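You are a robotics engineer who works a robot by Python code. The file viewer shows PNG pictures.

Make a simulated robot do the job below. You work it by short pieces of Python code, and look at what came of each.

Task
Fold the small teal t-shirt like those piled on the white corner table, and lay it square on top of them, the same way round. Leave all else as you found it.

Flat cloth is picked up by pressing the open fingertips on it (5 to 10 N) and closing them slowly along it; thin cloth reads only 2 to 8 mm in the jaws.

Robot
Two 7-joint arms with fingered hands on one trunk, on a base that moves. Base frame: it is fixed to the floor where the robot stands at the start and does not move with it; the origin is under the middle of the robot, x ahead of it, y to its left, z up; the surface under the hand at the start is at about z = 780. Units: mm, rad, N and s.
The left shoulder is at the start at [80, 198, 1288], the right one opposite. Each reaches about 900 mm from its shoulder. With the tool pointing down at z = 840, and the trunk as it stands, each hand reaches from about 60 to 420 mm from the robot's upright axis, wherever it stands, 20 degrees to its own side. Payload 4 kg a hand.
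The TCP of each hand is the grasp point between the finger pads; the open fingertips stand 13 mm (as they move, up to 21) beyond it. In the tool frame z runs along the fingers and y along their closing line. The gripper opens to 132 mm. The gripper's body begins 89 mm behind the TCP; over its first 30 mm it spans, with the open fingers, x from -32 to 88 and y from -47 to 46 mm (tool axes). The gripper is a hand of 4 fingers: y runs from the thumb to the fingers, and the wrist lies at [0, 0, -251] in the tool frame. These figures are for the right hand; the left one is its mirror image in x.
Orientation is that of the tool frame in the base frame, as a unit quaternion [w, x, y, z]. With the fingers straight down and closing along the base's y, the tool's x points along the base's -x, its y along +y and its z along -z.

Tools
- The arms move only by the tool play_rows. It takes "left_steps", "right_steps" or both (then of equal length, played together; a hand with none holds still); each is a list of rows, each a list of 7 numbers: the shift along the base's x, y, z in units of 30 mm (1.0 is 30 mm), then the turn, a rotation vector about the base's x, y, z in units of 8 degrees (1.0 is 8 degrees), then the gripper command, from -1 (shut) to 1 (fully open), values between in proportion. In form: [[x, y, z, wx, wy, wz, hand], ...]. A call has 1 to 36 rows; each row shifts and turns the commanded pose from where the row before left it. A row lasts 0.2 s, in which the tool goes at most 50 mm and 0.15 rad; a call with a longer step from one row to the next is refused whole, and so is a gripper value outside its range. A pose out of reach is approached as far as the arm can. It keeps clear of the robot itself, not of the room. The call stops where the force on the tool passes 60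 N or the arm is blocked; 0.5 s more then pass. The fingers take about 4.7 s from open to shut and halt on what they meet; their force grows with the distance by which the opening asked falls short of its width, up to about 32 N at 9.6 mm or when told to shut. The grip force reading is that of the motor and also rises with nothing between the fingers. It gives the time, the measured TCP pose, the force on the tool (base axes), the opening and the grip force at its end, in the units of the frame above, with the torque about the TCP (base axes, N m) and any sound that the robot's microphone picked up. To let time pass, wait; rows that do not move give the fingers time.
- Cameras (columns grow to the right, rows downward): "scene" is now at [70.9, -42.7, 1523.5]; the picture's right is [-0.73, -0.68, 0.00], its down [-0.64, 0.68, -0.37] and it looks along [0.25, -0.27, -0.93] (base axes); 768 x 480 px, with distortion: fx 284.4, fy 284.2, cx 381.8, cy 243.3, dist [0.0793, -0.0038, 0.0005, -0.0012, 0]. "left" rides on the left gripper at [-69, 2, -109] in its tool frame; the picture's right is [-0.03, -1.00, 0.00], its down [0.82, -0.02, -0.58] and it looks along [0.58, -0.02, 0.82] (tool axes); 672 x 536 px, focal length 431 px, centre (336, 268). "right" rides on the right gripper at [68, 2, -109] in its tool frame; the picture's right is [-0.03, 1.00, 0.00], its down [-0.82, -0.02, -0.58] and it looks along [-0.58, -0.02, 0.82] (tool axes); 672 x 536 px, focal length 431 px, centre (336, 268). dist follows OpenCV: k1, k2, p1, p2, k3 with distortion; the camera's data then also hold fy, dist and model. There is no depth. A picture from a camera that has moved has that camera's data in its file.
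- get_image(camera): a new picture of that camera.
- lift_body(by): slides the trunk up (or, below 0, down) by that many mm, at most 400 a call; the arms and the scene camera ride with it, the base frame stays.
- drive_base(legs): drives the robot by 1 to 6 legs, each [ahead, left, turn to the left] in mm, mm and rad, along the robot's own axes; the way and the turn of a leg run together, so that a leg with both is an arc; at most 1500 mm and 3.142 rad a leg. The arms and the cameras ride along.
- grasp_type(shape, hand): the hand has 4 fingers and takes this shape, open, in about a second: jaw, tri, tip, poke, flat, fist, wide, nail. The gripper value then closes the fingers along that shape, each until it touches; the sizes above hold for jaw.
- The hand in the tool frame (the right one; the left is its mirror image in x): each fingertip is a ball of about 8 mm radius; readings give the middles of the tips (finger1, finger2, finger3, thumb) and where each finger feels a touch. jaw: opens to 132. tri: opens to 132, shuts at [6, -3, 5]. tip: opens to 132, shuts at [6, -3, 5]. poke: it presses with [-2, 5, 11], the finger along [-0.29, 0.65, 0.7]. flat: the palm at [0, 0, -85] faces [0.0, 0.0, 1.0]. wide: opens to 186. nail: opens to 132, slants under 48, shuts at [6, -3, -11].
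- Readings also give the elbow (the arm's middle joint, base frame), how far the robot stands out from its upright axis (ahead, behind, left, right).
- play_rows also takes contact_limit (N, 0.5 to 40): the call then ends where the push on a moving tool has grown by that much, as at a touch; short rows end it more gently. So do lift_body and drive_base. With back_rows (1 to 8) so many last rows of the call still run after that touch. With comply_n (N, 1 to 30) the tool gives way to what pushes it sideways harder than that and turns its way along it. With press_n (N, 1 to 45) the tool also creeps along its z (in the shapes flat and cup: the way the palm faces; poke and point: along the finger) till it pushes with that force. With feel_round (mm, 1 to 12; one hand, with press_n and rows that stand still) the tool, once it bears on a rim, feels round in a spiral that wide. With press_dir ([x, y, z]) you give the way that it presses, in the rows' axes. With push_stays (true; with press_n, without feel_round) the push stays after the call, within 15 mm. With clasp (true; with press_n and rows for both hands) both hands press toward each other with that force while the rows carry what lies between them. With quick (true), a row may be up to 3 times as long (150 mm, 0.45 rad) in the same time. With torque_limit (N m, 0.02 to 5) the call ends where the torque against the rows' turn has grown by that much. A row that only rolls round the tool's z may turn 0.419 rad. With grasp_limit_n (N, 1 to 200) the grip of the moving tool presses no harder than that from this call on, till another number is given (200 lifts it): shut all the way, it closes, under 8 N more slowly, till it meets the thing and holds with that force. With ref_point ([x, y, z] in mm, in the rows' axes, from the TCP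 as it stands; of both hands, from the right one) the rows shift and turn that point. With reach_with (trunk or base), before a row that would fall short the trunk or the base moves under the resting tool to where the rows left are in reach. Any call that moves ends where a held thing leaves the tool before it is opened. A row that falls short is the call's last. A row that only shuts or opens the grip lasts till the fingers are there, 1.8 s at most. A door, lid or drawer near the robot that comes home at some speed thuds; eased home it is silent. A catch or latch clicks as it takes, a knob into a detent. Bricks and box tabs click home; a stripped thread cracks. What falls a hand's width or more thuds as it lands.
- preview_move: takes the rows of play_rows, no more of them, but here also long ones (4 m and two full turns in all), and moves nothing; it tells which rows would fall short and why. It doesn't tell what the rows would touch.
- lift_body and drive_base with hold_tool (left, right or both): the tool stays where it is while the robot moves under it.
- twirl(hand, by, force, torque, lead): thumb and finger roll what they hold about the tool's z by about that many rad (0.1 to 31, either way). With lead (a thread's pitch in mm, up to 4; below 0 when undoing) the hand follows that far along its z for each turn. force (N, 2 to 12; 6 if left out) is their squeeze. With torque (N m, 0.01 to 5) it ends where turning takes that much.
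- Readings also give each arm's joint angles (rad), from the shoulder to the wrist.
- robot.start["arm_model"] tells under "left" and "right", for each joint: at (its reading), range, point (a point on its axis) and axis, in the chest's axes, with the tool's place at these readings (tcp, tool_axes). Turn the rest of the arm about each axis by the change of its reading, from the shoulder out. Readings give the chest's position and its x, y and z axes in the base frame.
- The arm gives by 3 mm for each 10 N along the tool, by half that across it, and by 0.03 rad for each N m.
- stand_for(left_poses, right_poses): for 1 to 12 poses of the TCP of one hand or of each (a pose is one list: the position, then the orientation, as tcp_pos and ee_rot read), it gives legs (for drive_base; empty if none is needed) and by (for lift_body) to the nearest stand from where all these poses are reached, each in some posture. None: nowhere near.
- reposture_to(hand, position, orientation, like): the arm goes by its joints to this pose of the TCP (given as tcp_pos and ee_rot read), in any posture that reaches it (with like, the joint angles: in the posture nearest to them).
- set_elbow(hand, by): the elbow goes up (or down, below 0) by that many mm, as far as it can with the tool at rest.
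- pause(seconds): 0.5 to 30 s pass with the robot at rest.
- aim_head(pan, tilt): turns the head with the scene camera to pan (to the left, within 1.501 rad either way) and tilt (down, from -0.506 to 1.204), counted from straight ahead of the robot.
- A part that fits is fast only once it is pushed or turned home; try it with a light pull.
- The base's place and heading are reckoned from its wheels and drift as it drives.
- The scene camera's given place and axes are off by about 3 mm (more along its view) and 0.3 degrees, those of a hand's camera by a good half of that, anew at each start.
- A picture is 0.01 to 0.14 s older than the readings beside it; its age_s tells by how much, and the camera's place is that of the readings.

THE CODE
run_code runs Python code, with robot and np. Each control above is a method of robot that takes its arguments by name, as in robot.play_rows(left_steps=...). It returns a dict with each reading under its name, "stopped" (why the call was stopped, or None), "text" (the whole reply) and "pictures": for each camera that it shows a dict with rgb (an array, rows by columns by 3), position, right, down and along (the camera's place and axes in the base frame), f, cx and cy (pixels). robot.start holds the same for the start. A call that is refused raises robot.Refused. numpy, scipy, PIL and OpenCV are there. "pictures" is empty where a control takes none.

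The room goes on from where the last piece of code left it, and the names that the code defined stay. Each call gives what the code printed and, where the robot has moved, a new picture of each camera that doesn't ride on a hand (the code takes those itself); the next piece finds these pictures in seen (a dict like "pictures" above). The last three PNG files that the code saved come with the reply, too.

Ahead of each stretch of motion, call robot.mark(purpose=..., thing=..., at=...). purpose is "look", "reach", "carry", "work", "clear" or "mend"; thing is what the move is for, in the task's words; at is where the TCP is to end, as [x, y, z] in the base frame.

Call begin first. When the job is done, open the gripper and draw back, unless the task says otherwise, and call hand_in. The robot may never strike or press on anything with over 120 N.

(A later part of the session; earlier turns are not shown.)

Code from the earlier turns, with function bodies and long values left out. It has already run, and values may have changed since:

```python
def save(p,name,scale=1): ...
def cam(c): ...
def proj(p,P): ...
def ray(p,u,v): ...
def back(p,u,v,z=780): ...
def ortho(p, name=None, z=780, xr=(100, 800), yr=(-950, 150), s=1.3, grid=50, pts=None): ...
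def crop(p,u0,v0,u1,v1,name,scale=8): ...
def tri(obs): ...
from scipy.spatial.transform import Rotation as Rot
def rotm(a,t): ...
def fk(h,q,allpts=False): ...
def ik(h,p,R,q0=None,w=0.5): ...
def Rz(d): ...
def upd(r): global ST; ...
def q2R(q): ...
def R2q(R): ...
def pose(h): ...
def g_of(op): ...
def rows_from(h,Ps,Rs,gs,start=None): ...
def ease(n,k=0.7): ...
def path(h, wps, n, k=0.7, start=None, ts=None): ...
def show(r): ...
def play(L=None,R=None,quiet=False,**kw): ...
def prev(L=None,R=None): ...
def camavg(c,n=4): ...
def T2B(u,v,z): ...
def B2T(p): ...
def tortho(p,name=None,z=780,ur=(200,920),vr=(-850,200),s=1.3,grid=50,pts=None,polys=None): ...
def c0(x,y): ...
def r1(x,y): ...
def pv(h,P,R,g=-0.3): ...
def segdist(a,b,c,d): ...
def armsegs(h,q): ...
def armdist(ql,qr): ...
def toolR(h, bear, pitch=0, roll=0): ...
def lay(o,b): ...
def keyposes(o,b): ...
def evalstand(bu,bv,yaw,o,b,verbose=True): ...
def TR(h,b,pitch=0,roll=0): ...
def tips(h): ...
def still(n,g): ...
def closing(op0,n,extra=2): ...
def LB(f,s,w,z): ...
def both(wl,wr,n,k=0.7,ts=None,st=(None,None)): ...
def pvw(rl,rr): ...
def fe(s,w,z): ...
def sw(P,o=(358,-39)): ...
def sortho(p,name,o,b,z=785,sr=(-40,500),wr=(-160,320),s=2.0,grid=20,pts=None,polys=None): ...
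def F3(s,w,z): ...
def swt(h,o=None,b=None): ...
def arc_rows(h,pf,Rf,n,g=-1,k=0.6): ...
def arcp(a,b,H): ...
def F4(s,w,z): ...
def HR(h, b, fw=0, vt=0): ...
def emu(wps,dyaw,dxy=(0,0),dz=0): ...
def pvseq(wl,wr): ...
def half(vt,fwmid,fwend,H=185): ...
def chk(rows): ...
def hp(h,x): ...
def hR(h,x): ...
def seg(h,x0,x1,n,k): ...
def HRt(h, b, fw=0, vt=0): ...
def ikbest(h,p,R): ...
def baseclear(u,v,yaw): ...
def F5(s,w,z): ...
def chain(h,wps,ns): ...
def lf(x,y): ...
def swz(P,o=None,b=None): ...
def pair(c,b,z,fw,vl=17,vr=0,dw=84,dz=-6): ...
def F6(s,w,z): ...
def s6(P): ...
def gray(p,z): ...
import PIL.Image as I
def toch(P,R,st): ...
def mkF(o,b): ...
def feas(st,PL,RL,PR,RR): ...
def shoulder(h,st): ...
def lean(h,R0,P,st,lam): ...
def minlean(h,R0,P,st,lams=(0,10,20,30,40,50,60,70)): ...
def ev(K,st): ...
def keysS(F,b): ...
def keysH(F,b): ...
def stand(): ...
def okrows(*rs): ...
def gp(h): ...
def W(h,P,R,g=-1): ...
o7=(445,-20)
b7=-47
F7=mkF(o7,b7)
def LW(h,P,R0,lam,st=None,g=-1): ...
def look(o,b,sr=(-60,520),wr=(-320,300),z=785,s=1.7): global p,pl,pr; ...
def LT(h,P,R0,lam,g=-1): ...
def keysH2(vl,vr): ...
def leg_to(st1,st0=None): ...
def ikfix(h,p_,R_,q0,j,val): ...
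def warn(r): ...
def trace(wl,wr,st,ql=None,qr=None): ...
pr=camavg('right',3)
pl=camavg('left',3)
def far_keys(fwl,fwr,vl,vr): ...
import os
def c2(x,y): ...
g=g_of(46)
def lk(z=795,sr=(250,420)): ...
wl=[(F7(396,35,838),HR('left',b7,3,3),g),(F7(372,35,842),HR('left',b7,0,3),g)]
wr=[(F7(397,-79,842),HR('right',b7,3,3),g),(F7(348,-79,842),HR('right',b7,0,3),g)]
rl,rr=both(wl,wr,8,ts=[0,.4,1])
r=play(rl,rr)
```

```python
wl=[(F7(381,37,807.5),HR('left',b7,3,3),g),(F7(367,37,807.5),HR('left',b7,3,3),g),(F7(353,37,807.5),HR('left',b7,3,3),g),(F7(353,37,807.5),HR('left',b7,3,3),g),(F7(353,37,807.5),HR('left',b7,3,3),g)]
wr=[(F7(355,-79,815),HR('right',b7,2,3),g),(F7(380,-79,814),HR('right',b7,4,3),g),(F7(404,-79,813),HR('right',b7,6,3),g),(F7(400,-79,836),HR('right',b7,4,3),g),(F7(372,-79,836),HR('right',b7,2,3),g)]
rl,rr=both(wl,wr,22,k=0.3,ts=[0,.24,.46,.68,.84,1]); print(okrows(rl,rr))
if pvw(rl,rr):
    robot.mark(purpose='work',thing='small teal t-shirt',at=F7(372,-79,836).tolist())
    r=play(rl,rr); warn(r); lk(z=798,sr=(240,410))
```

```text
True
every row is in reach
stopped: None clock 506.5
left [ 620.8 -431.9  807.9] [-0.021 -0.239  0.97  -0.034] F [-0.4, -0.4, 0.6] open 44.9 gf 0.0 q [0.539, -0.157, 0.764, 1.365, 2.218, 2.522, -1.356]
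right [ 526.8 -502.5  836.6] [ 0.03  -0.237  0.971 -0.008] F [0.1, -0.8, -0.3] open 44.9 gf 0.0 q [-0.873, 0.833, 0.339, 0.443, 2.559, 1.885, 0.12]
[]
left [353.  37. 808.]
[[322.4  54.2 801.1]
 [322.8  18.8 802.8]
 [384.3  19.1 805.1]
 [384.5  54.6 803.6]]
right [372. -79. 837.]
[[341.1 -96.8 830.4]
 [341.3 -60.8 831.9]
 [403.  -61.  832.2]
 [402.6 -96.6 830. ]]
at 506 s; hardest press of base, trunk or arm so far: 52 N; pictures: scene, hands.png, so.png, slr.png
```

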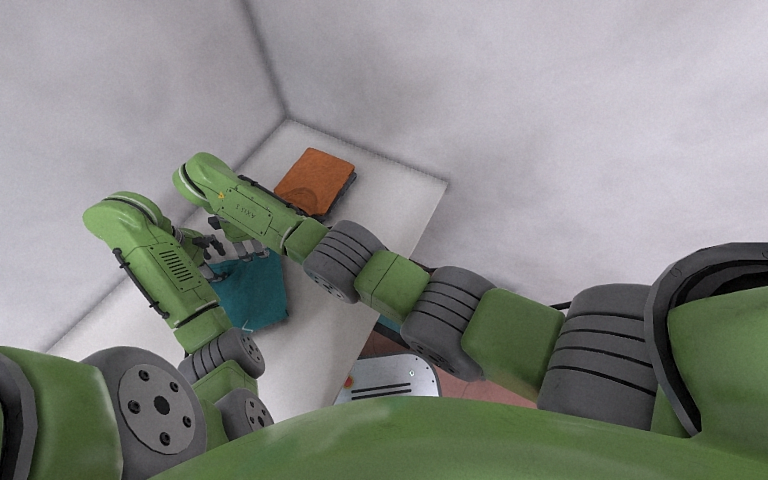

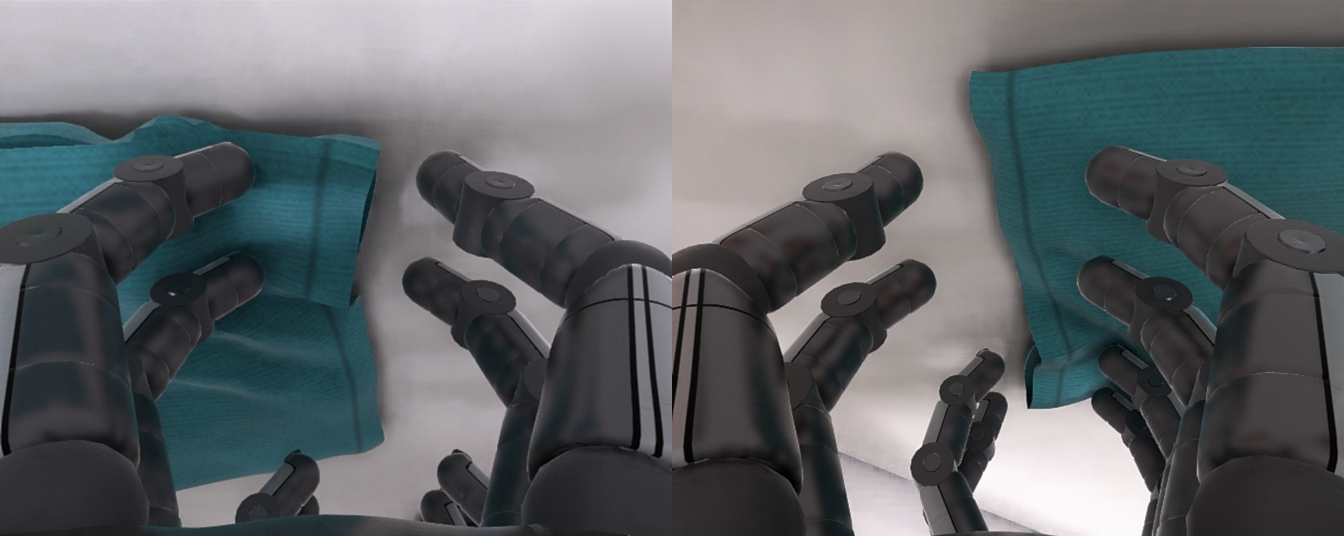

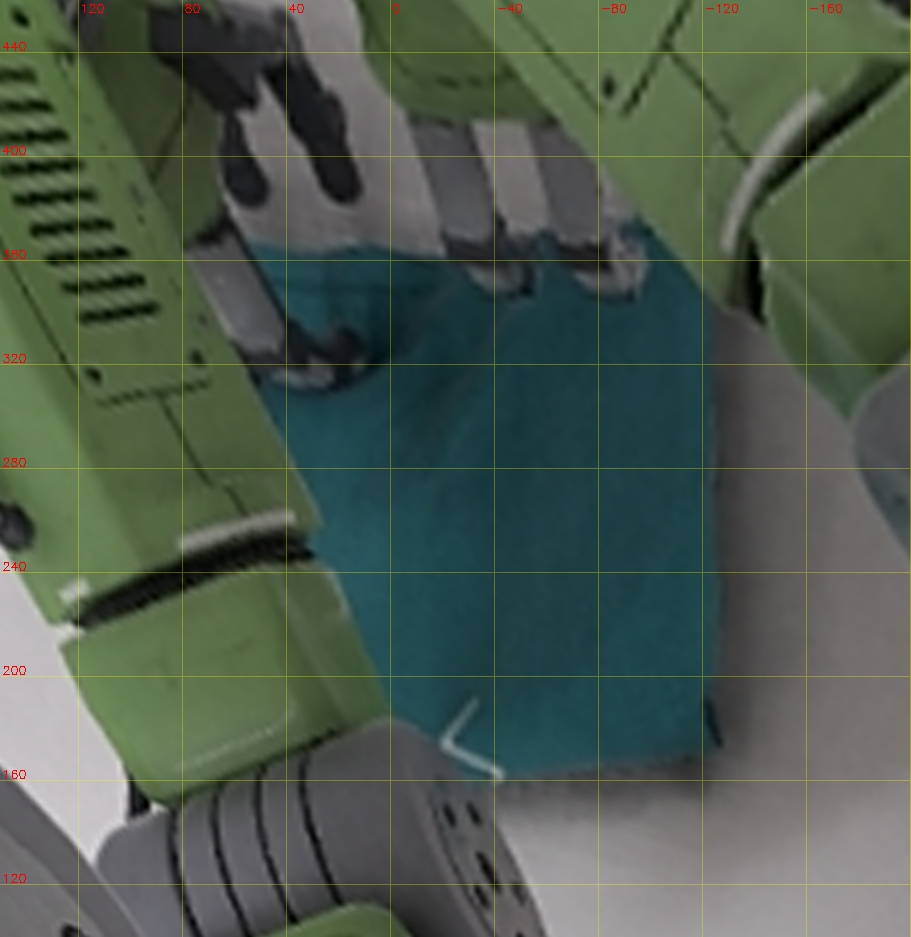

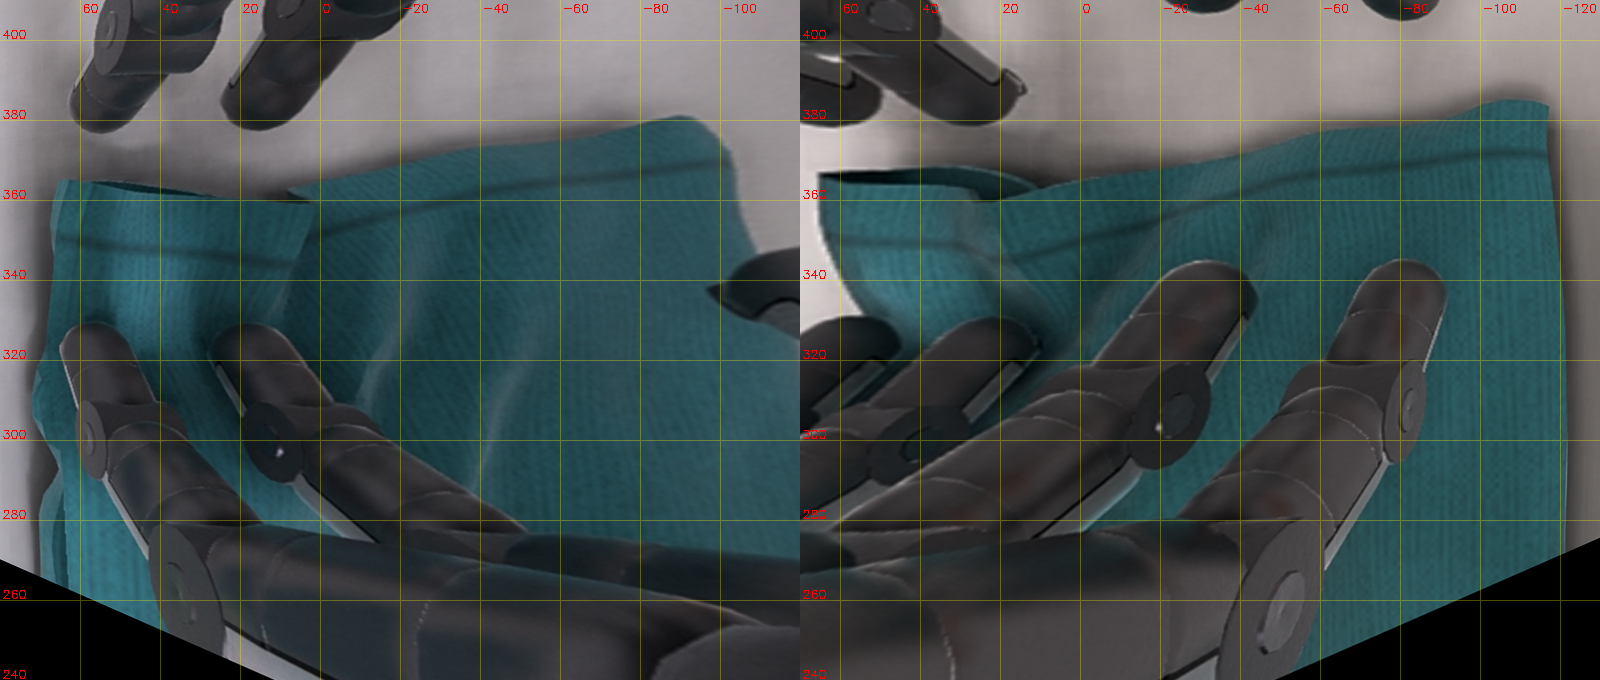

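```python
b8=-39
def pin(h,sn,w,op,fw,z,b=b8):
    d=(op/2+8)*np.cos(np.radians(fw))+5*np.sin(np.radians(fw))*-1*-1
    a=np.radians(b-b7)
    return (F7(sn+d*np.cos(a),w+d*np.sin(a),z),HR(h,b,fw,3),g_of(op))
for fwl,fwr in ((-12,-13),(-10,-11)):
    wl=[(F7(353,37,826),HR('left',b7+2,0,3),g_of(48)),pin('left',306,33,52,fwl,815),pin('left',306,33,52,fwl,795)]
    wr=[(F7(367,-77,832),HR('right',b7+3,-3,3),g_of(44)),pin('right',332,-78,42,fwr,815),pin('right',332,-78,42,fwr,795)]
    print([swz(w[0],o7,b7) for w in (wl[1],wr[1])])
    for cz in (1257,1230):
        trace(wl,wr,stand()[:3]+(cz,))
    rl,rr=both(wl,wr,12,ts=[0,.3,.7,1]); print(okrows(rl,rr)); pvw(rl,rr)
```

```text
[array([338.,  37., 815.]), array([359., -74., 815.])]
0.0 0.0 [ 0.52 -0.14  0.87  1.24  2.09  2.64 -1.41] [-0.86  1.08  0.08  0.33  2.65  1.81  0.08] 126 [ 58. 187.] [175. -85.]
0.0 26.1 [ 0.51 -0.08  1.01  0.91  1.91  2.8  -1.45] [-0.83  1.27 -0.21  0.33  2.73  1.82 -0.04] 137 [ 66. 192.] [186. -78.]
0.0 30.8 [ 0.51 -0.05  0.89  0.96  1.97  2.73 -1.38] [-0.83  1.24 -0.21  0.33  2.76  1.77 -0.02] 140 [ 71. 195.] [185. -79.]
0.0 0.0 [ 0.52 -0.19  1.04  1.16  2.02  2.73 -1.48] [-0.86  1.01  0.23  0.34  2.59  1.92  0.03] 126 [ 51. 183.] [171. -89.]
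0.0 20.4 [ 0.51 -0.14  1.21  0.77  1.88  2.83 -1.48] [-0.83  1.31 -0.21  0.33  2.7   1.89 -0.07] 134 [ 59. 188.] [187. -76.]
0.0 24.5 [ 0.51 -0.11  1.09  0.84  1.93  2.77 -1.42] [-0.83  1.28 -0.21  0.33  2.72  1.84 -0.05] 137 [ 62. 190.] [186. -77.]
True
right hand would fall short: row 6, 7, 8, 10 (row 6: the arm is stretched; short by 6.0 mm and 0.052 rad; no clear posture reaches the last pose from here; it does with the base 71.0 mm ahead and 71.0 to the left; it does with the tool turned by [-0.419, -0.297, -0.017] rad about the base axes; with reach_with the robot looks for a place from which the rows are in reach)
[array([338.,  38., 815.]), array([359., -74., 815.])]
0.0 0.0 [ 0.52 -0.14  0.87  1.24  2.09  2.64 -1.41] [-0.86  1.08  0.08  0.33  2.65  1.81  0.08] 126 [ 58. 187.] [175. -85.]
0.0 20.6 [ 0.51 -0.1   0.98  0.98  1.93  2.78 -1.43] [-0.84  1.27 -0.21  0.33  2.73  1.79 -0.02] 134 [ 63. 190.] [185. -77.]
0.0 25.3 [ 0.51 -0.07  0.87  1.03  2.    2.7  -1.36] [-0.84  1.24 -0.21  0.33  2.75  1.74 -0.  ] 137 [ 68. 193.] [184. -78.]
0.0 0.0 [ 0.52 -0.19  1.04  1.16  2.02  2.73 -1.48] [-0.86  1.01  0.23  0.34  2.59  1.92  0.03] 126 [ 51. 183.] [171. -89.]
0.0 14.8 [ 0.51 -0.15  1.17  0.86  1.89  2.83 -1.48] [-0.84  1.31 -0.21  0.33  2.69  1.86 -0.05] 131 [ 56. 186.] [187. -76.]
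0.0 19.0 [ 0.51 -0.13  1.05  0.93  1.94  2.77 -1.42] [-0.84  1.28 -0.21  0.33  2.72  1.81 -0.03] 134 [ 60. 188.] [186. -77.]
True
right hand would fall short: row 6, 7, 8, 10 (row 6: the arm is stretched; short by 5.0 mm and 0.035 rad; the last pose is in reach with the trunk moved by -150.0 mm; with reach_with the robot looks for a place from which the rows are in reach)
at 506 s; hardest press of base, trunk or arm so far: 52 N; pictures: scene
```

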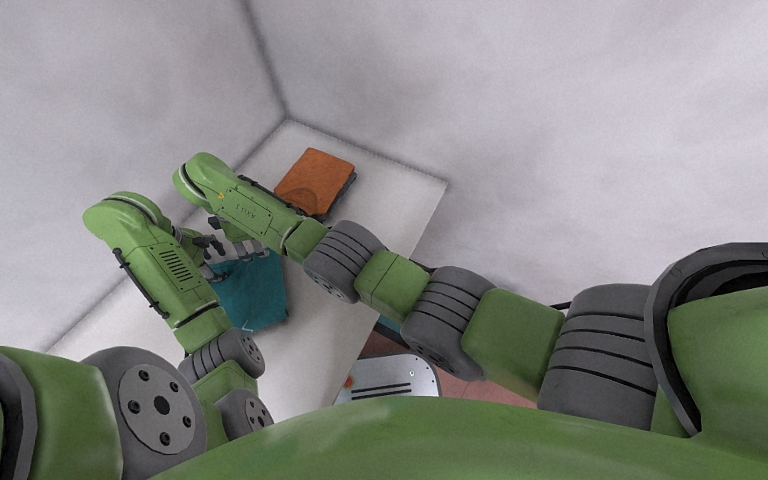

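```python
for sr_,sl_ in ((305,306),(292,293)):
    wl=[(F7(350,37,826),HR('left',b7,0,3),g_of(48)),pin('left',306,36,52,-5,806,b7),pin('left',sl_,36,52,-12,800,b7),pin('left',sl_,36,52,-12,792,b7)]
    wr=[(F7(365,-79,824),HR('right',b7,0,3),g_of(44)),pin('right',332,-79,42,-1,806,b7),pin('right',sr_,-79,42,-12,800,b7),pin('right',sr_,-79,42,-12,792,b7)]
    print([swz(w[0],o7,b7) for w in (wl[2],wr[2])])
    trace(wl,wr,stand())
    rl,rr=both(wl,wr,16,ts=[0,.2,.45,.85,1]); print(okrows(rl,rr)); pvw(rl,rr)
```

```text
[array([338.,  36., 800.]), array([332., -79., 800.])]
0.0 0.0 [ 0.53 -0.16  0.89  1.24  2.09  2.65 -1.45] [-0.87  0.9   0.25  0.4   2.6   1.84  0.13] 127 [ 56. 186.] [163. -96.]
0.0 0.0 [ 0.51 -0.14  0.88  1.15  2.04  2.66 -1.47] [-0.87  0.94  0.17  0.38  2.64  1.77  0.16] 126 [ 58. 187.] [166. -93.]
0.0 5.3 [ 0.49 -0.06  0.93  0.95  1.94  2.74 -1.52] [-0.85  1.24 -0.21  0.33  2.76  1.78  0.12] 129 [ 69. 194.] [183. -77.]
0.0 7.3 [ 0.49 -0.05  0.88  0.97  1.96  2.71 -1.49] [-0.85  1.23 -0.21  0.33  2.77  1.76  0.13] 130 [ 71. 195.] [183. -78.]
True
right hand would fall short: row 14 (row 14: the arm is stretched; short by 4.0 mm and 0.0 rad; the last pose is in reach with the trunk moved by -50.0 mm; with reach_with the robot looks for a place from which the rows are in reach)
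[array([325.,  36., 800.]), array([319., -79., 800.])]
0.0 0.0 [ 0.53 -0.16  0.89  1.24  2.09  2.65 -1.45] [-0.87  0.9   0.25  0.4   2.6   1.84  0.13] 127 [ 56. 186.] [163. -96.]
0.0 0.0 [ 0.51 -0.14  0.88  1.15  2.04  2.66 -1.47] [-0.87  0.94  0.17  0.38  2.64  1.77  0.16] 126 [ 58. 187.] [166. -93.]
0.0 0.0 [ 0.5  -0.13  0.98  0.96  1.92  2.75 -1.54] [-0.86  1.09  0.01  0.3   2.74  1.84  0.11] 126 [ 59. 188.] [175. -83.]
0.0 0.1 [ 0.5  -0.11  0.93  0.99  1.95  2.72 -1.52] [-0.86  1.22 -0.2   0.32  2.77  1.77  0.14] 126 [ 61. 189.] [181. -77.]
True
every row is in reach
at 506 s; hardest press of base, trunk or arm so far: 52 N; pictures: scene
```

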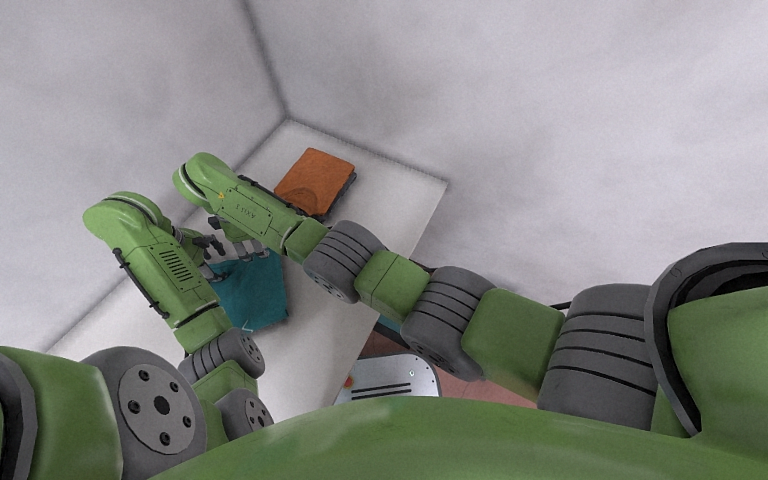

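```python
wl=[(F7(352,37,825),HR('left',b7,1,3),g_of(47)),(F7(340,36,825),HR('left',b7,-3,3),g_of(52)),pin('left',306,36,52,-5,805,b7),pin('left',289,36,52,-12,801,b7)]
wr=[(F7(366,-79,830),HR('right',b7,1,3),g_of(44)),(F7(361,-79,820),HR('right',b7,0,3),g_of(42)),pin('right',332,-79,42,-1,805,b7),pin('right',289,-79,42,-12,801,b7)]
rl,rr=both(wl,wr,18,k=0.4,ts=[0,.18,.3,.5,1]); print(okrows(rl,rr))
if pvw(rl,rr):
    robot.mark(purpose='reach',thing='small teal t-shirt',at=F7(319,-22,800).tolist())
    r=play(rl,rr); warn(r); lk(z=795,sr=(220,390))
```

```text
True
every row is in reach
stopped: None clock 510.6
left [ 605.6 -404.7  801.9] [-0.046 -0.24   0.965  0.094] F [0.8, 0.1, 4.5] open 52.4 gf 0.0 q [0.503, -0.211, 1.114, 0.881, 2.018, 2.635, -1.447]
right [ 501.8 -454.1  801.6] [ 0.    -0.238  0.965  0.106] F [0.4, -0.8, 3.8] open 41.5 gf 0.0 q [-0.871, 0.997, 0.054, 0.415, 2.688, 1.932, 0.082]
['left_touch: [-, -, -, [-23.0, -37.0, 12.9]]', 'right_touch: [-, -, -, [23.0, -31.5, 13.6]]']
left [322.  36. 802.]
[[287.5  54.5 803.6]
 [287.7  18.  804.5]
 [353.7  17.  791.3]
 [354.3  54.7 789.2]]
right [317. -79. 802.]
[[287.4 -96.1 802.3]
 [288.4 -60.5 803.8]
 [344.2 -60.3 791.7]
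 [344.5 -95.7 789.4]]
at 511 s; hardest press of base, trunk or arm so far: 52 N; pictures: scene, hands.png, so.png, slr.png
```

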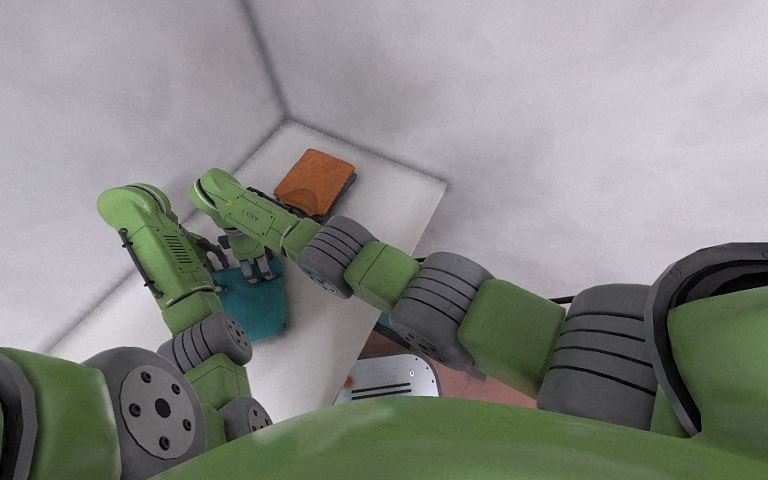

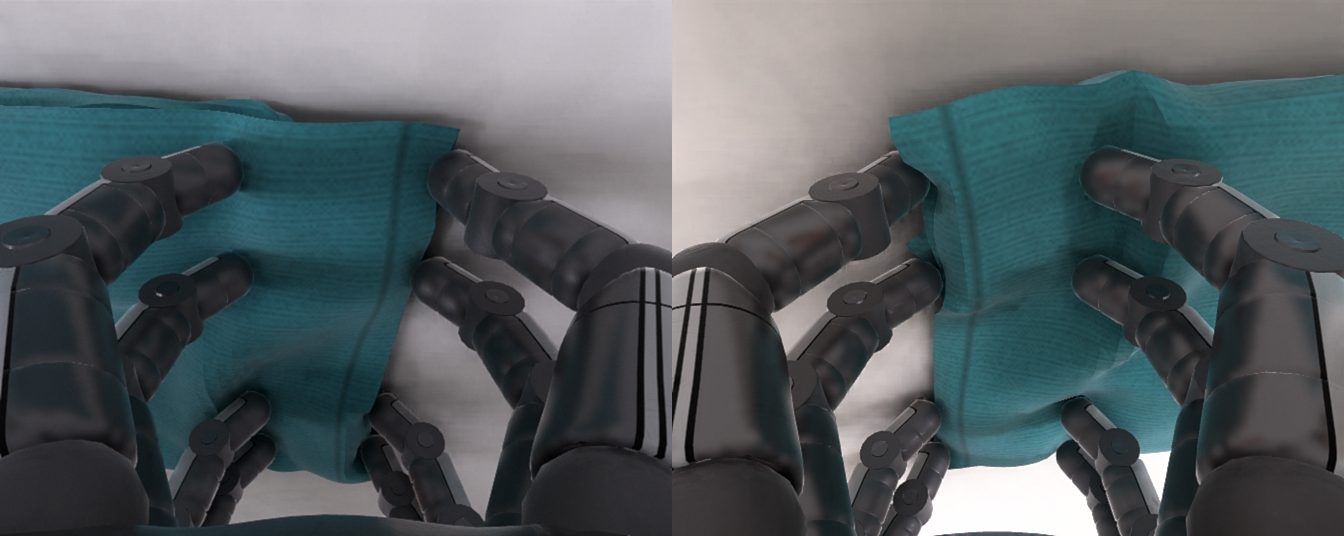

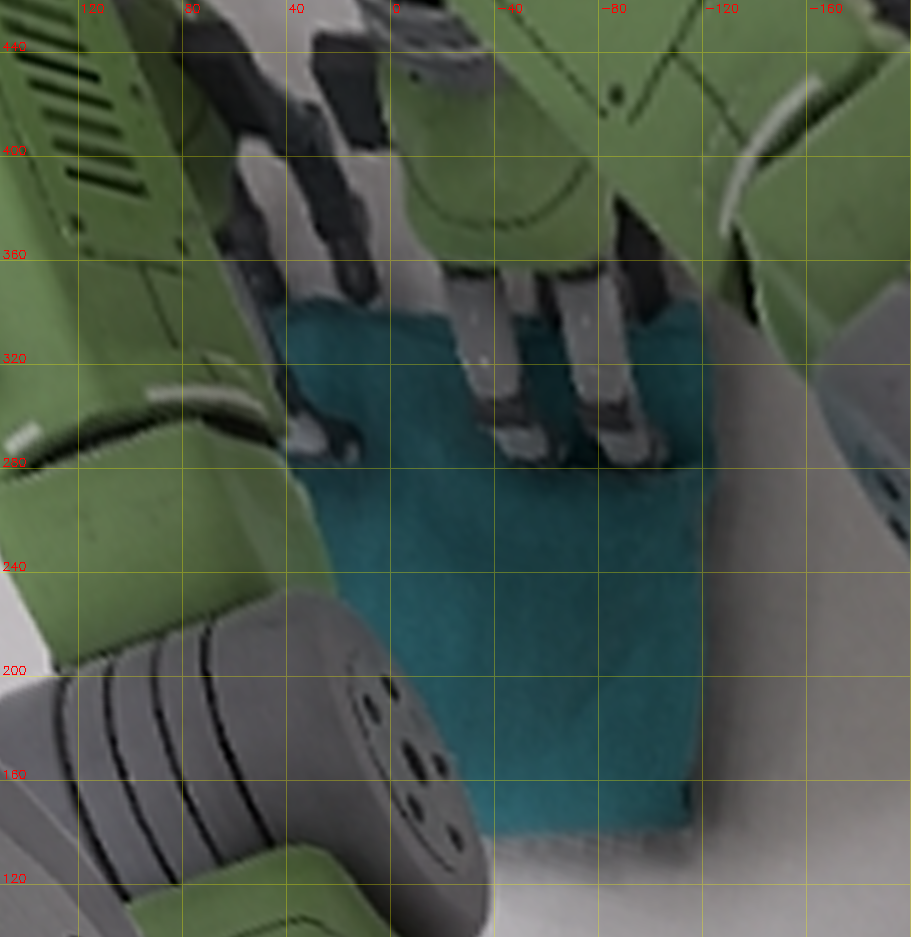

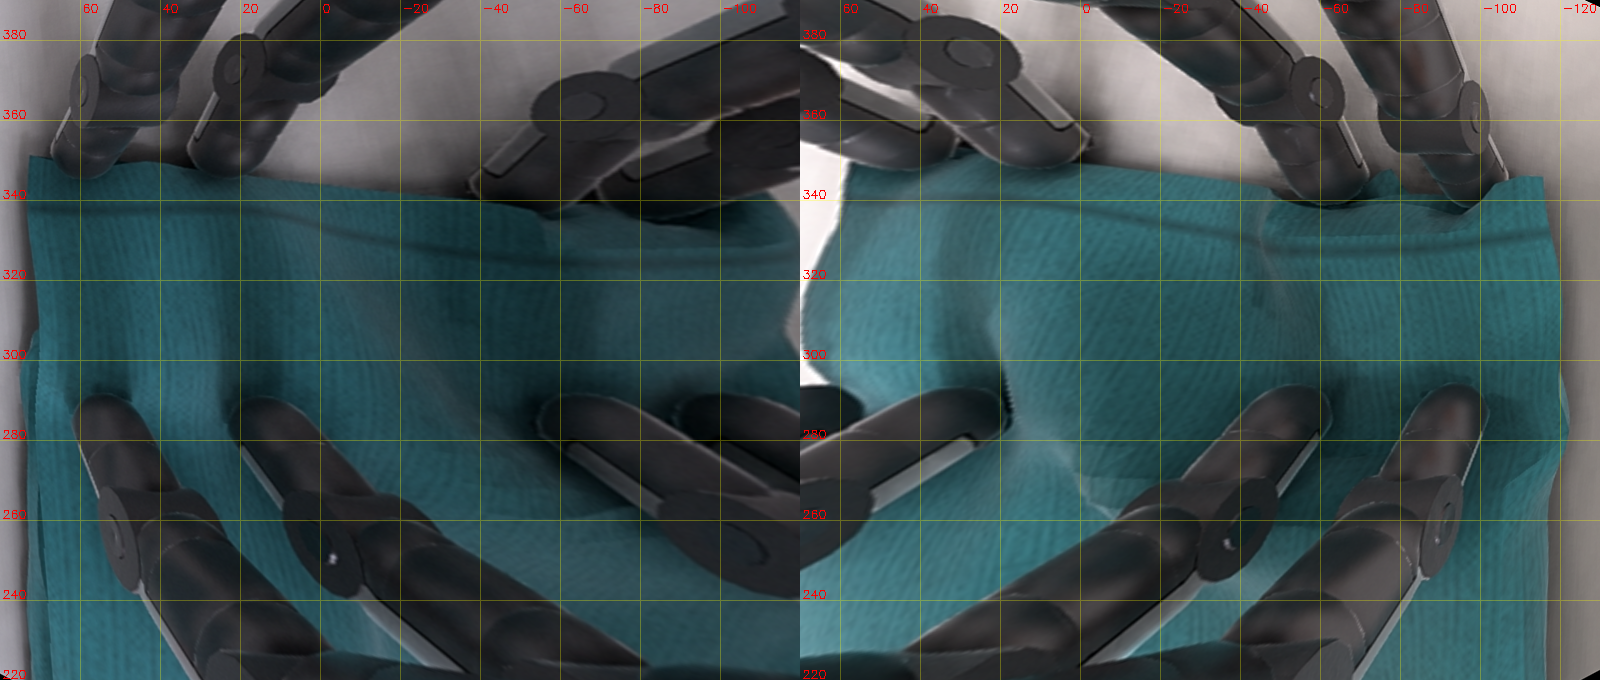

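```python
def pinchrows(op,n=9,dz=4.5):
    rows=[[0,0,-1/30,0,0,0,g_of(op)] for i in range(2)]
    for i,o in enumerate(np.linspace(op,0,n+1)[1:]): rows.append([0,0,-(dz/6 if i<6 else 0)/30,0,0,0,g_of(o)])
    return rows+still(2,-1)
robot.mark(purpose='work',thing='small teal t-shirt',at=F7(319,-22,797).tolist())
r=play(pinchrows(52),pinchrows(42)); warn(r); lk(z=800,sr=(220,390))
```

```text
stopped: None clock 516.0
left [ 604.8 -404.3  796.7] [-0.048 -0.242  0.964  0.096] F [-1.6, 0.3, 7.6] open 11.2 gf 32.1 q [0.503, -0.195, 1.084, 0.883, 2.03, 2.621, -1.431]
right [ 501.8 -453.   797.5] [-0.001 -0.237  0.965  0.109] F [0.6, 0.7, 8.5] open 10.2 gf 31.7 q [-0.869, 1.07, -0.024, 0.372, 2.721, 1.873, 0.105]
[]
left [321.  36. 797.]
[[312.1  54.3 795.2]
 [314.2  18.  794.9]
 [330.6  17.  792.4]
 [328.4  53.9 790.6]]
right [316. -78. 798.]
[[306.4 -96.  795.5]
 [308.3 -60.  796.7]
 [323.3 -59.6 793.8]
 [323.5 -95.9 791.9]]
at 517 s; hardest press of base, trunk or arm so far: 52 N; pictures: scene, hands.png, so.png, slr.png
```

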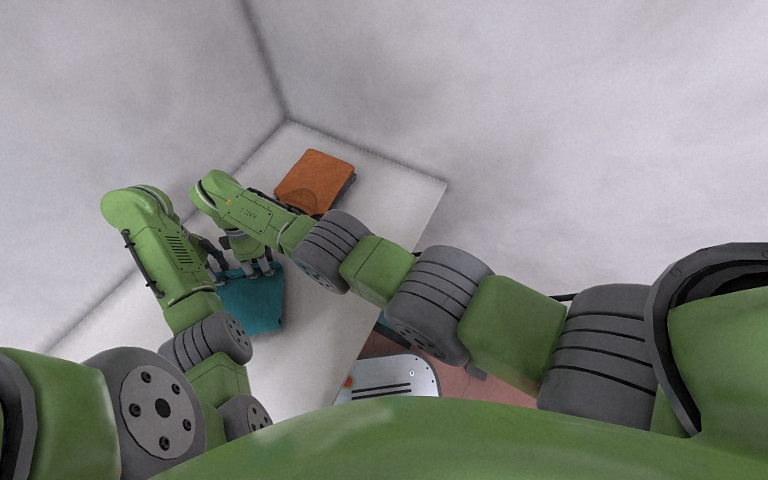

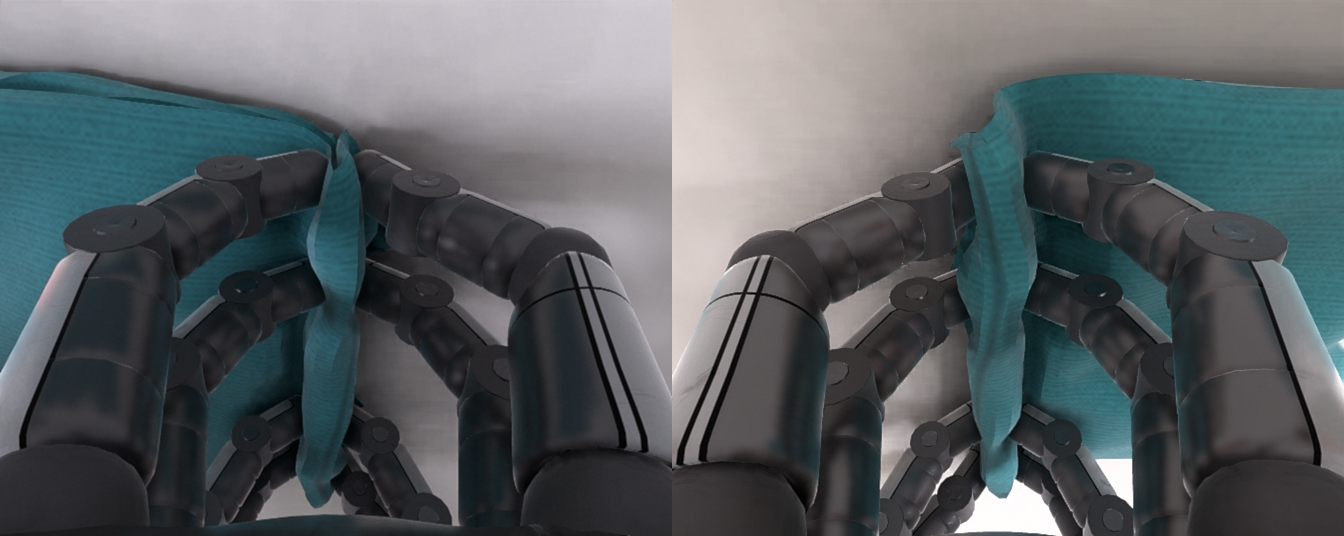

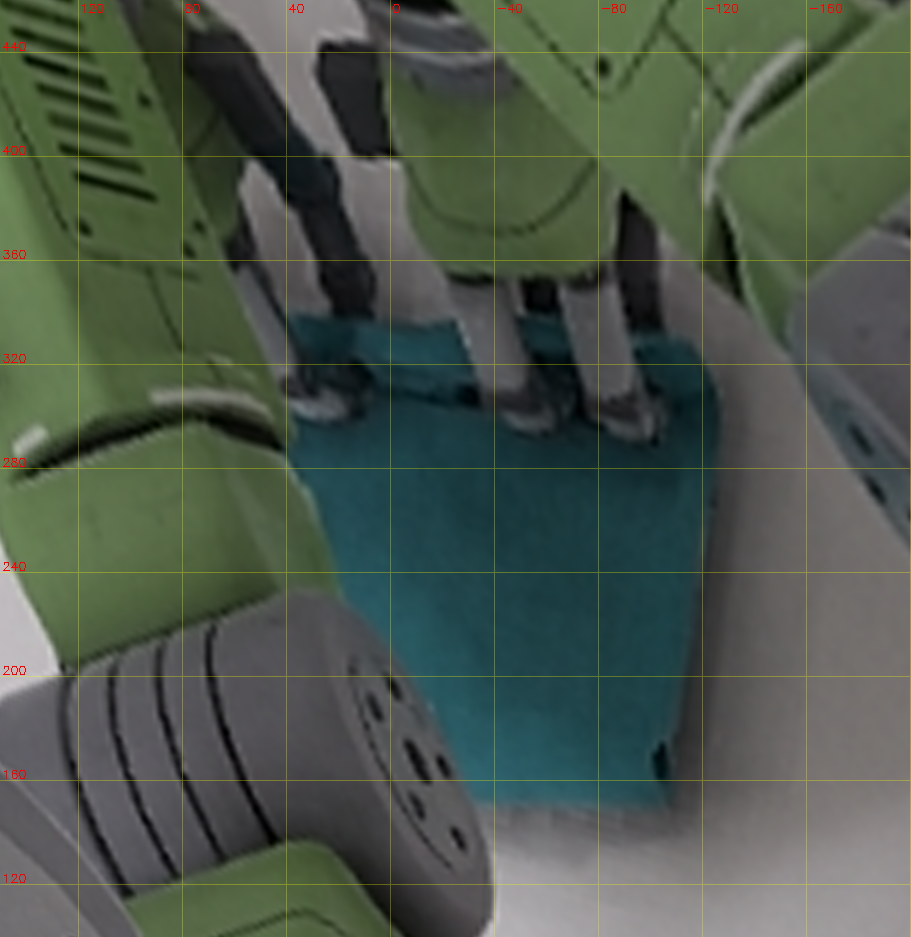

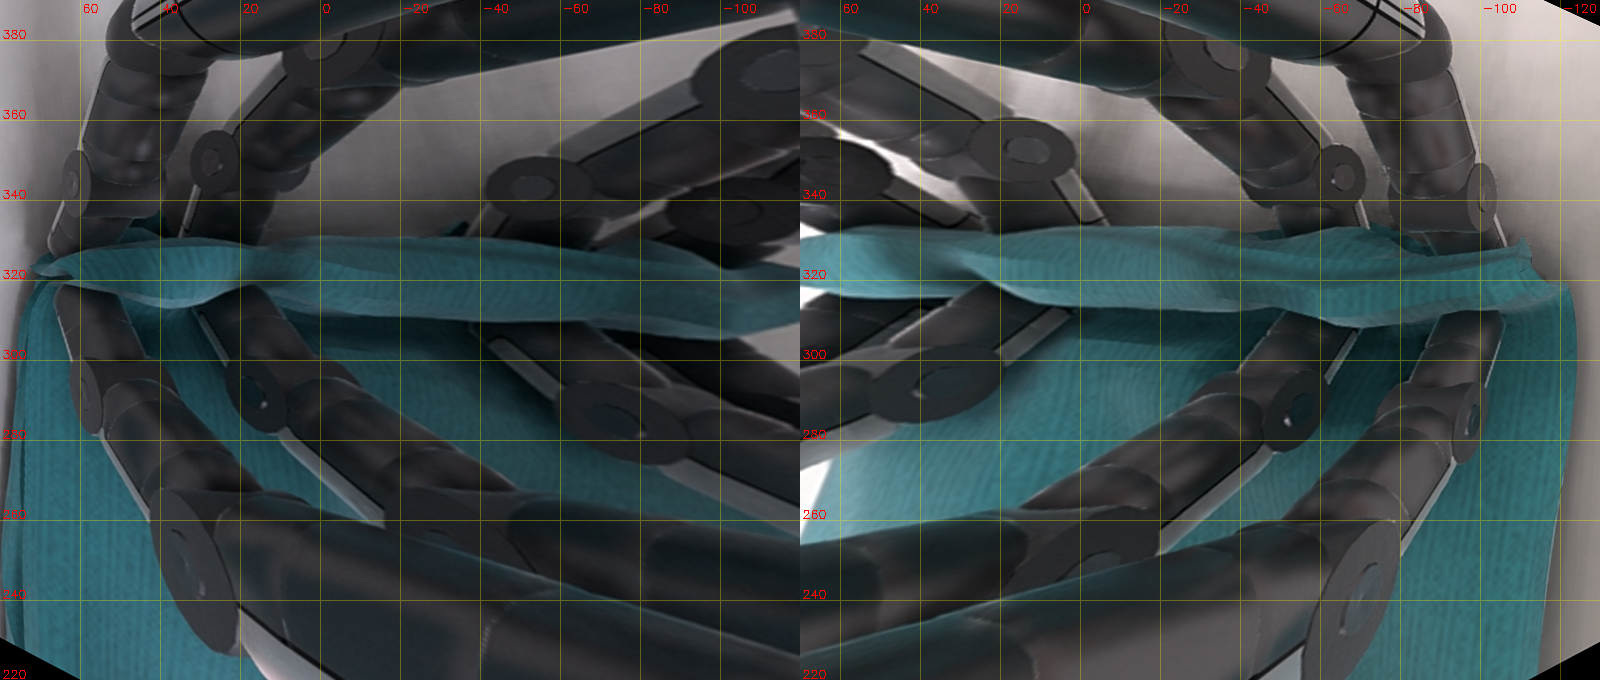

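```python
wl=[(F7(320,36,815),HR('left',b7,-9,3),-1),(F7(316,36,850),HR('left',b7,0,3),-1)]
wr=[(F7(316,-78,815),HR('right',b7,-9,3),-1),(F7(313,-78,850),HR('right',b7,0,3),-1)]
rl,rr=both(wl,wr,8,k=0.6); print(okrows(rl,rr))
robot.mark(purpose='carry',thing='small teal t-shirt',at=T2B(632,-520,835).tolist())
r=play(rl,rr); warn(r); lk(z=800,sr=(220,390))
```

```text
True
stopped: None clock 518.8
left [ 602.4 -399.5  847.1] [-0.027 -0.238  0.971 -0.007] F [-0.2, 0.4, 0.3] open 10.9 gf 32.0 q [0.559, -0.422, 1.222, 1.164, 2.112, 2.623, -1.468]
right [ 499.7 -450.9  846.7] [ 0.025 -0.241  0.97   0.004] F [0.2, -0.5, -1.1] open 10.2 gf 32.0 q [-0.935, 0.588, 0.463, 0.738, 2.412, 2.176, 0.023]
[]
left [316.  36. 847.]
[[309.3  53.6 844.6]
 [309.3  18.2 844.1]
 [325.8  17.1 845. ]
 [324.3  53.9 842.6]]
right [313. -79. 847.]
[[303.5 -97.1 843.8]
 [305.8 -60.9 844.2]
 [321.1 -60.5 844.7]
 [321.7 -96.8 842.8]]
at 519 s; hardest press of base, trunk or arm so far: 52 N; pictures: scene, hands.png, so.png, slr.png
```

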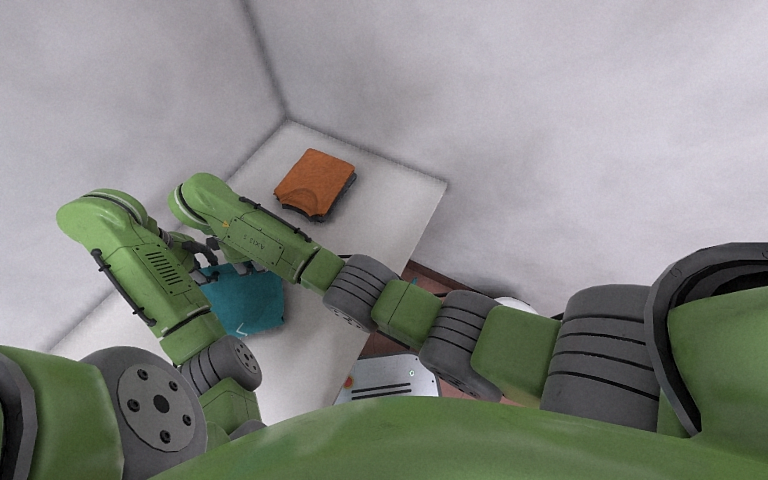

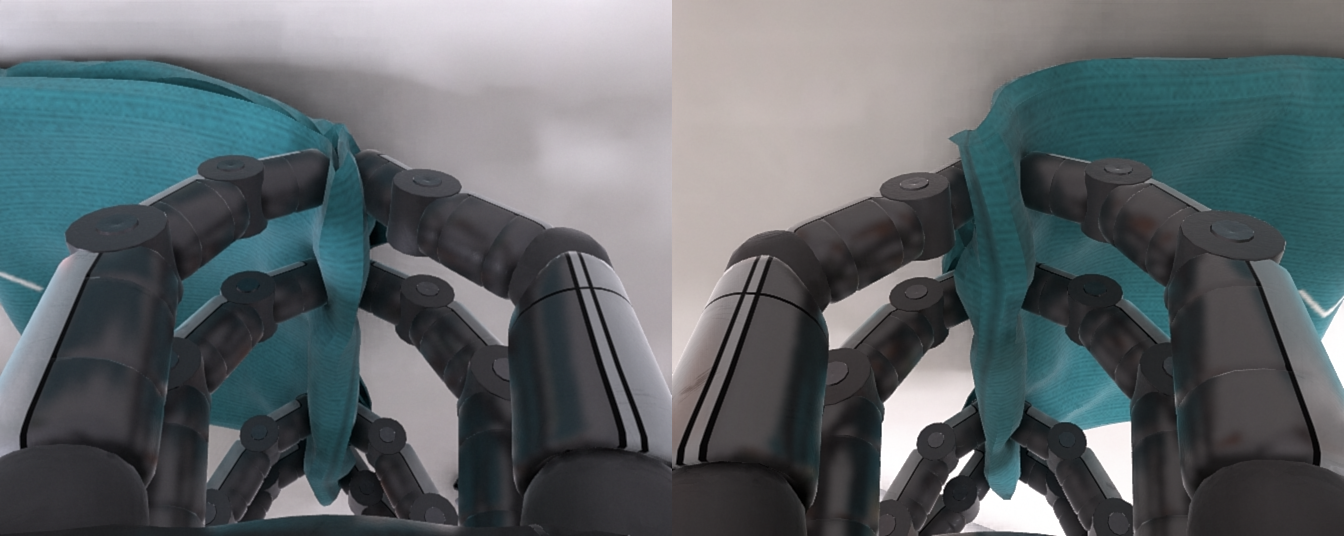

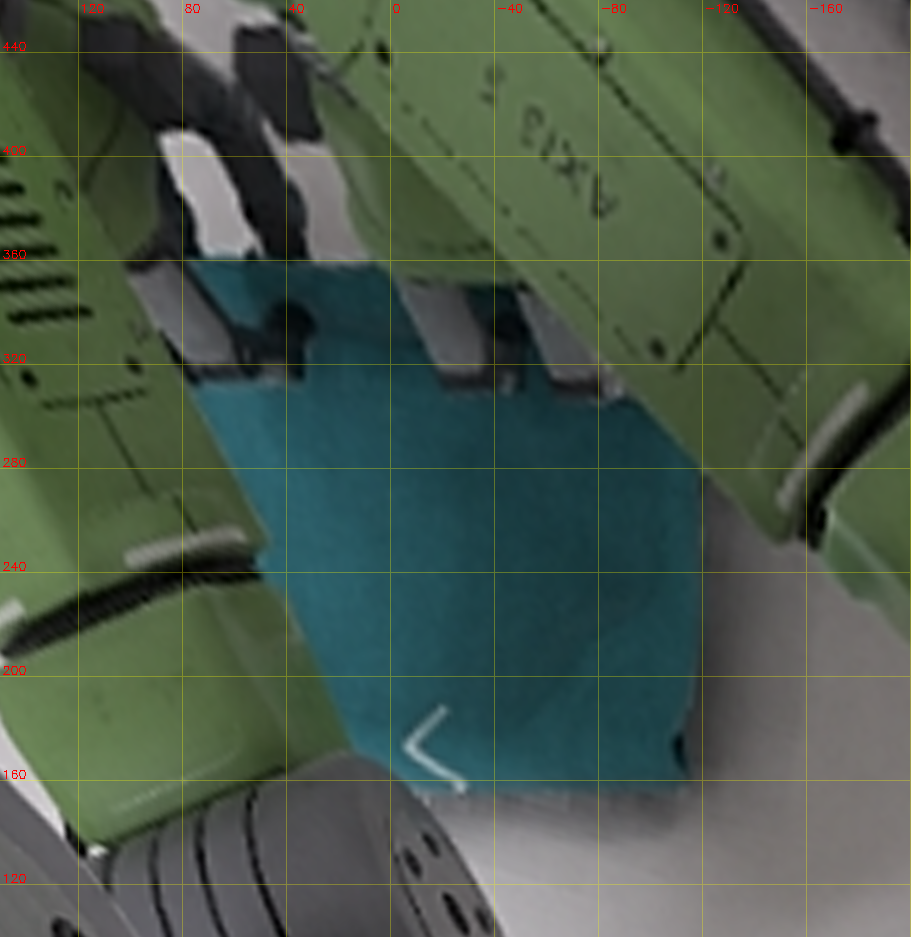

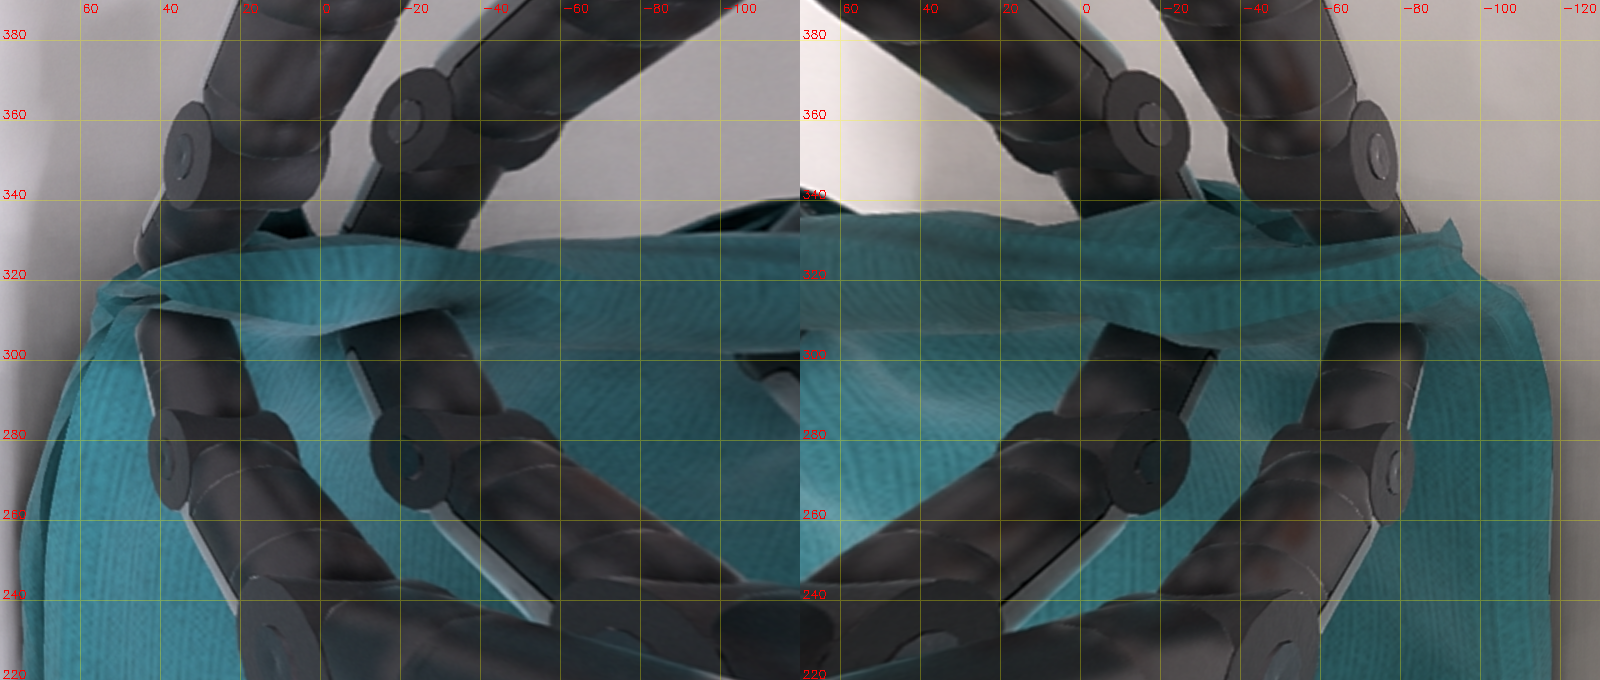

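```python
def pair(u,v,z,b,fl,fr,vl=3,vr=3,gr=-1,sep=115,ds=3):
    e=np.radians(b); S=np.array([np.cos(e),np.sin(e)]); W=np.array([-np.sin(e),np.cos(e)]); c=np.array([u,v])
    a=c+W*sep/2+S*ds/2; b_=c-W*sep/2-S*ds/2
    return (T2B(a[0],a[1],z),HR('left',b,fl,vl),gr),(T2B(b_[0],b_[1],z),HR('right',b,fr,vr),gr)
print(B2T((pose('left')[0]+pose('right')[0])/2),stand())
W=[pair(642,-300,925,-53,15,12),pair(639,-385,1003,-66,25,20,1,5),pair(635,-545,1018,-82,27,24,-2,8),pair(636,-705,1012,-88.3,30,28,-5,11)]
wl=[w[0] for w in W]; wr=[w[1] for w in W]
def dense(wl,wr,n=12,**kw):
    out=[]
    for h,w in (('left',wl),('right',wr)):
        rows=path(h,w,n,0,**kw); P,R=pose(h) if kw.get('start') is None else kw['start']; o=[]
        for r_ in rows:
            P=P+30*np.array(r_[:3]); R=Rot.from_rotvec(np.radians(8)*np.array(r_[3:6])).as_matrix()@R; o.append((P.copy(),R.copy(),r_[6]))
        out.append(o)
    return out
ts=[0,.2,.42,.71,1]
ql,qr=trace(*dense(wl,wr,14,ts=ts),stand())
rl,rr=both(wl,wr,30,k=0.6,ts=ts); print(okrows(rl,rr),chk(rl),chk(rr)); pvw(rl,rr)
```

```text
[ 643.71818629 -264.72257014  846.9       ] (144.57400671530917, -111.60643611495595, -55.80406237573517, 1260.0)
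0.0 0.0 [ 0.56 -0.45  1.25  1.24  2.16  2.62 -1.49] [-0.94  0.53  0.56  0.79  2.32  2.24  0.01] 126 [ 16. 160.] [ 128. -128.]
0.0 0.0 [ 0.55 -0.47  1.27  1.33  2.21  2.62 -1.49] [-0.95  0.46  0.65  0.84  2.22  2.3  -0.  ] 126 [ 13. 159.] [ 122. -135.]
0.0 0.0 [ 0.54 -0.47  1.28  1.39  2.26  2.61 -1.49] [-0.95  0.42  0.74  0.88  2.12  2.35 -0.02] 126 [ 13. 160.] [ 118. -141.]
0.0 0.0 [ 0.49 -0.43  1.33  1.37  2.26  2.64 -1.52] [-0.93  0.4   0.82  0.88  2.03  2.41 -0.04] 126 [ 17. 166.] [ 118. -144.]
0.0 0.0 [ 0.44 -0.35  1.34  1.33  2.29  2.64 -1.52] [-0.9   0.4   0.88  0.87  1.96  2.46 -0.05] 125 [ 26. 174.] [ 119. -145.]
0.0 0.0 [ 0.38 -0.25  1.28  1.32  2.34  2.6  -1.48] [-0.87  0.4   0.9   0.88  1.92  2.46 -0.04] 126 [ 40. 183.] [ 120. -147.]
0.0 0.0 [ 0.31 -0.13  1.22  1.25  2.37  2.55 -1.44] [-0.82  0.41  0.89  0.88  1.92  2.44 -0.02] 125 [ 58. 192.] [ 124. -147.]
0.0 0.0 [ 0.23  0.01  1.13  1.18  2.41  2.48 -1.4 ] [-0.76  0.44  0.86  0.88  1.93  2.41  0.01] 125 [ 80. 199.] [ 130. -147.]
0.0 0.0 [ 0.17  0.16  1.03  1.1   2.47  2.39 -1.34] [-0.7   0.49  0.81  0.88  1.96  2.36  0.05] 125 [105. 203.] [ 138. -146.]
0.0 0.0 [ 0.12  0.31  0.93  1.01  2.53  2.29 -1.3 ] [-0.65  0.54  0.76  0.87  1.99  2.3   0.1 ] 125 [129. 205.] [ 147. -145.]
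0.0 0.0 [ 0.07  0.44  0.82  0.94  2.59  2.17 -1.22] [-0.59  0.59  0.7   0.85  2.05  2.22  0.13] 126 [150. 203.] [ 156. -145.]
0.0 0.0 [ 0.02  0.58  0.69  0.85  2.65  2.04 -1.14] [-0.53  0.65  0.63  0.83  2.11  2.13  0.17] 126 [171. 201.] [ 166. -145.]
0.0 0.0 [-0.02  0.74  0.56  0.74  2.71  1.9  -1.07] [-0.48  0.73  0.55  0.79  2.17  2.03  0.21] 125 [192. 197.] [ 178. -145.]
0.0 0.0 [-0.05  0.93  0.39  0.61  2.79  1.72 -1.  ] [-0.43  0.82  0.45  0.73  2.24  1.91  0.27] 125 [213. 192.] [ 190. -145.]
True (np.float64(28.2), np.float64(0.055)) (np.float64(23.3), np.float64(0.052))
every row is in reach
at 519 s; hardest press of base, trunk or arm so far: 52 N; pictures: scene
```

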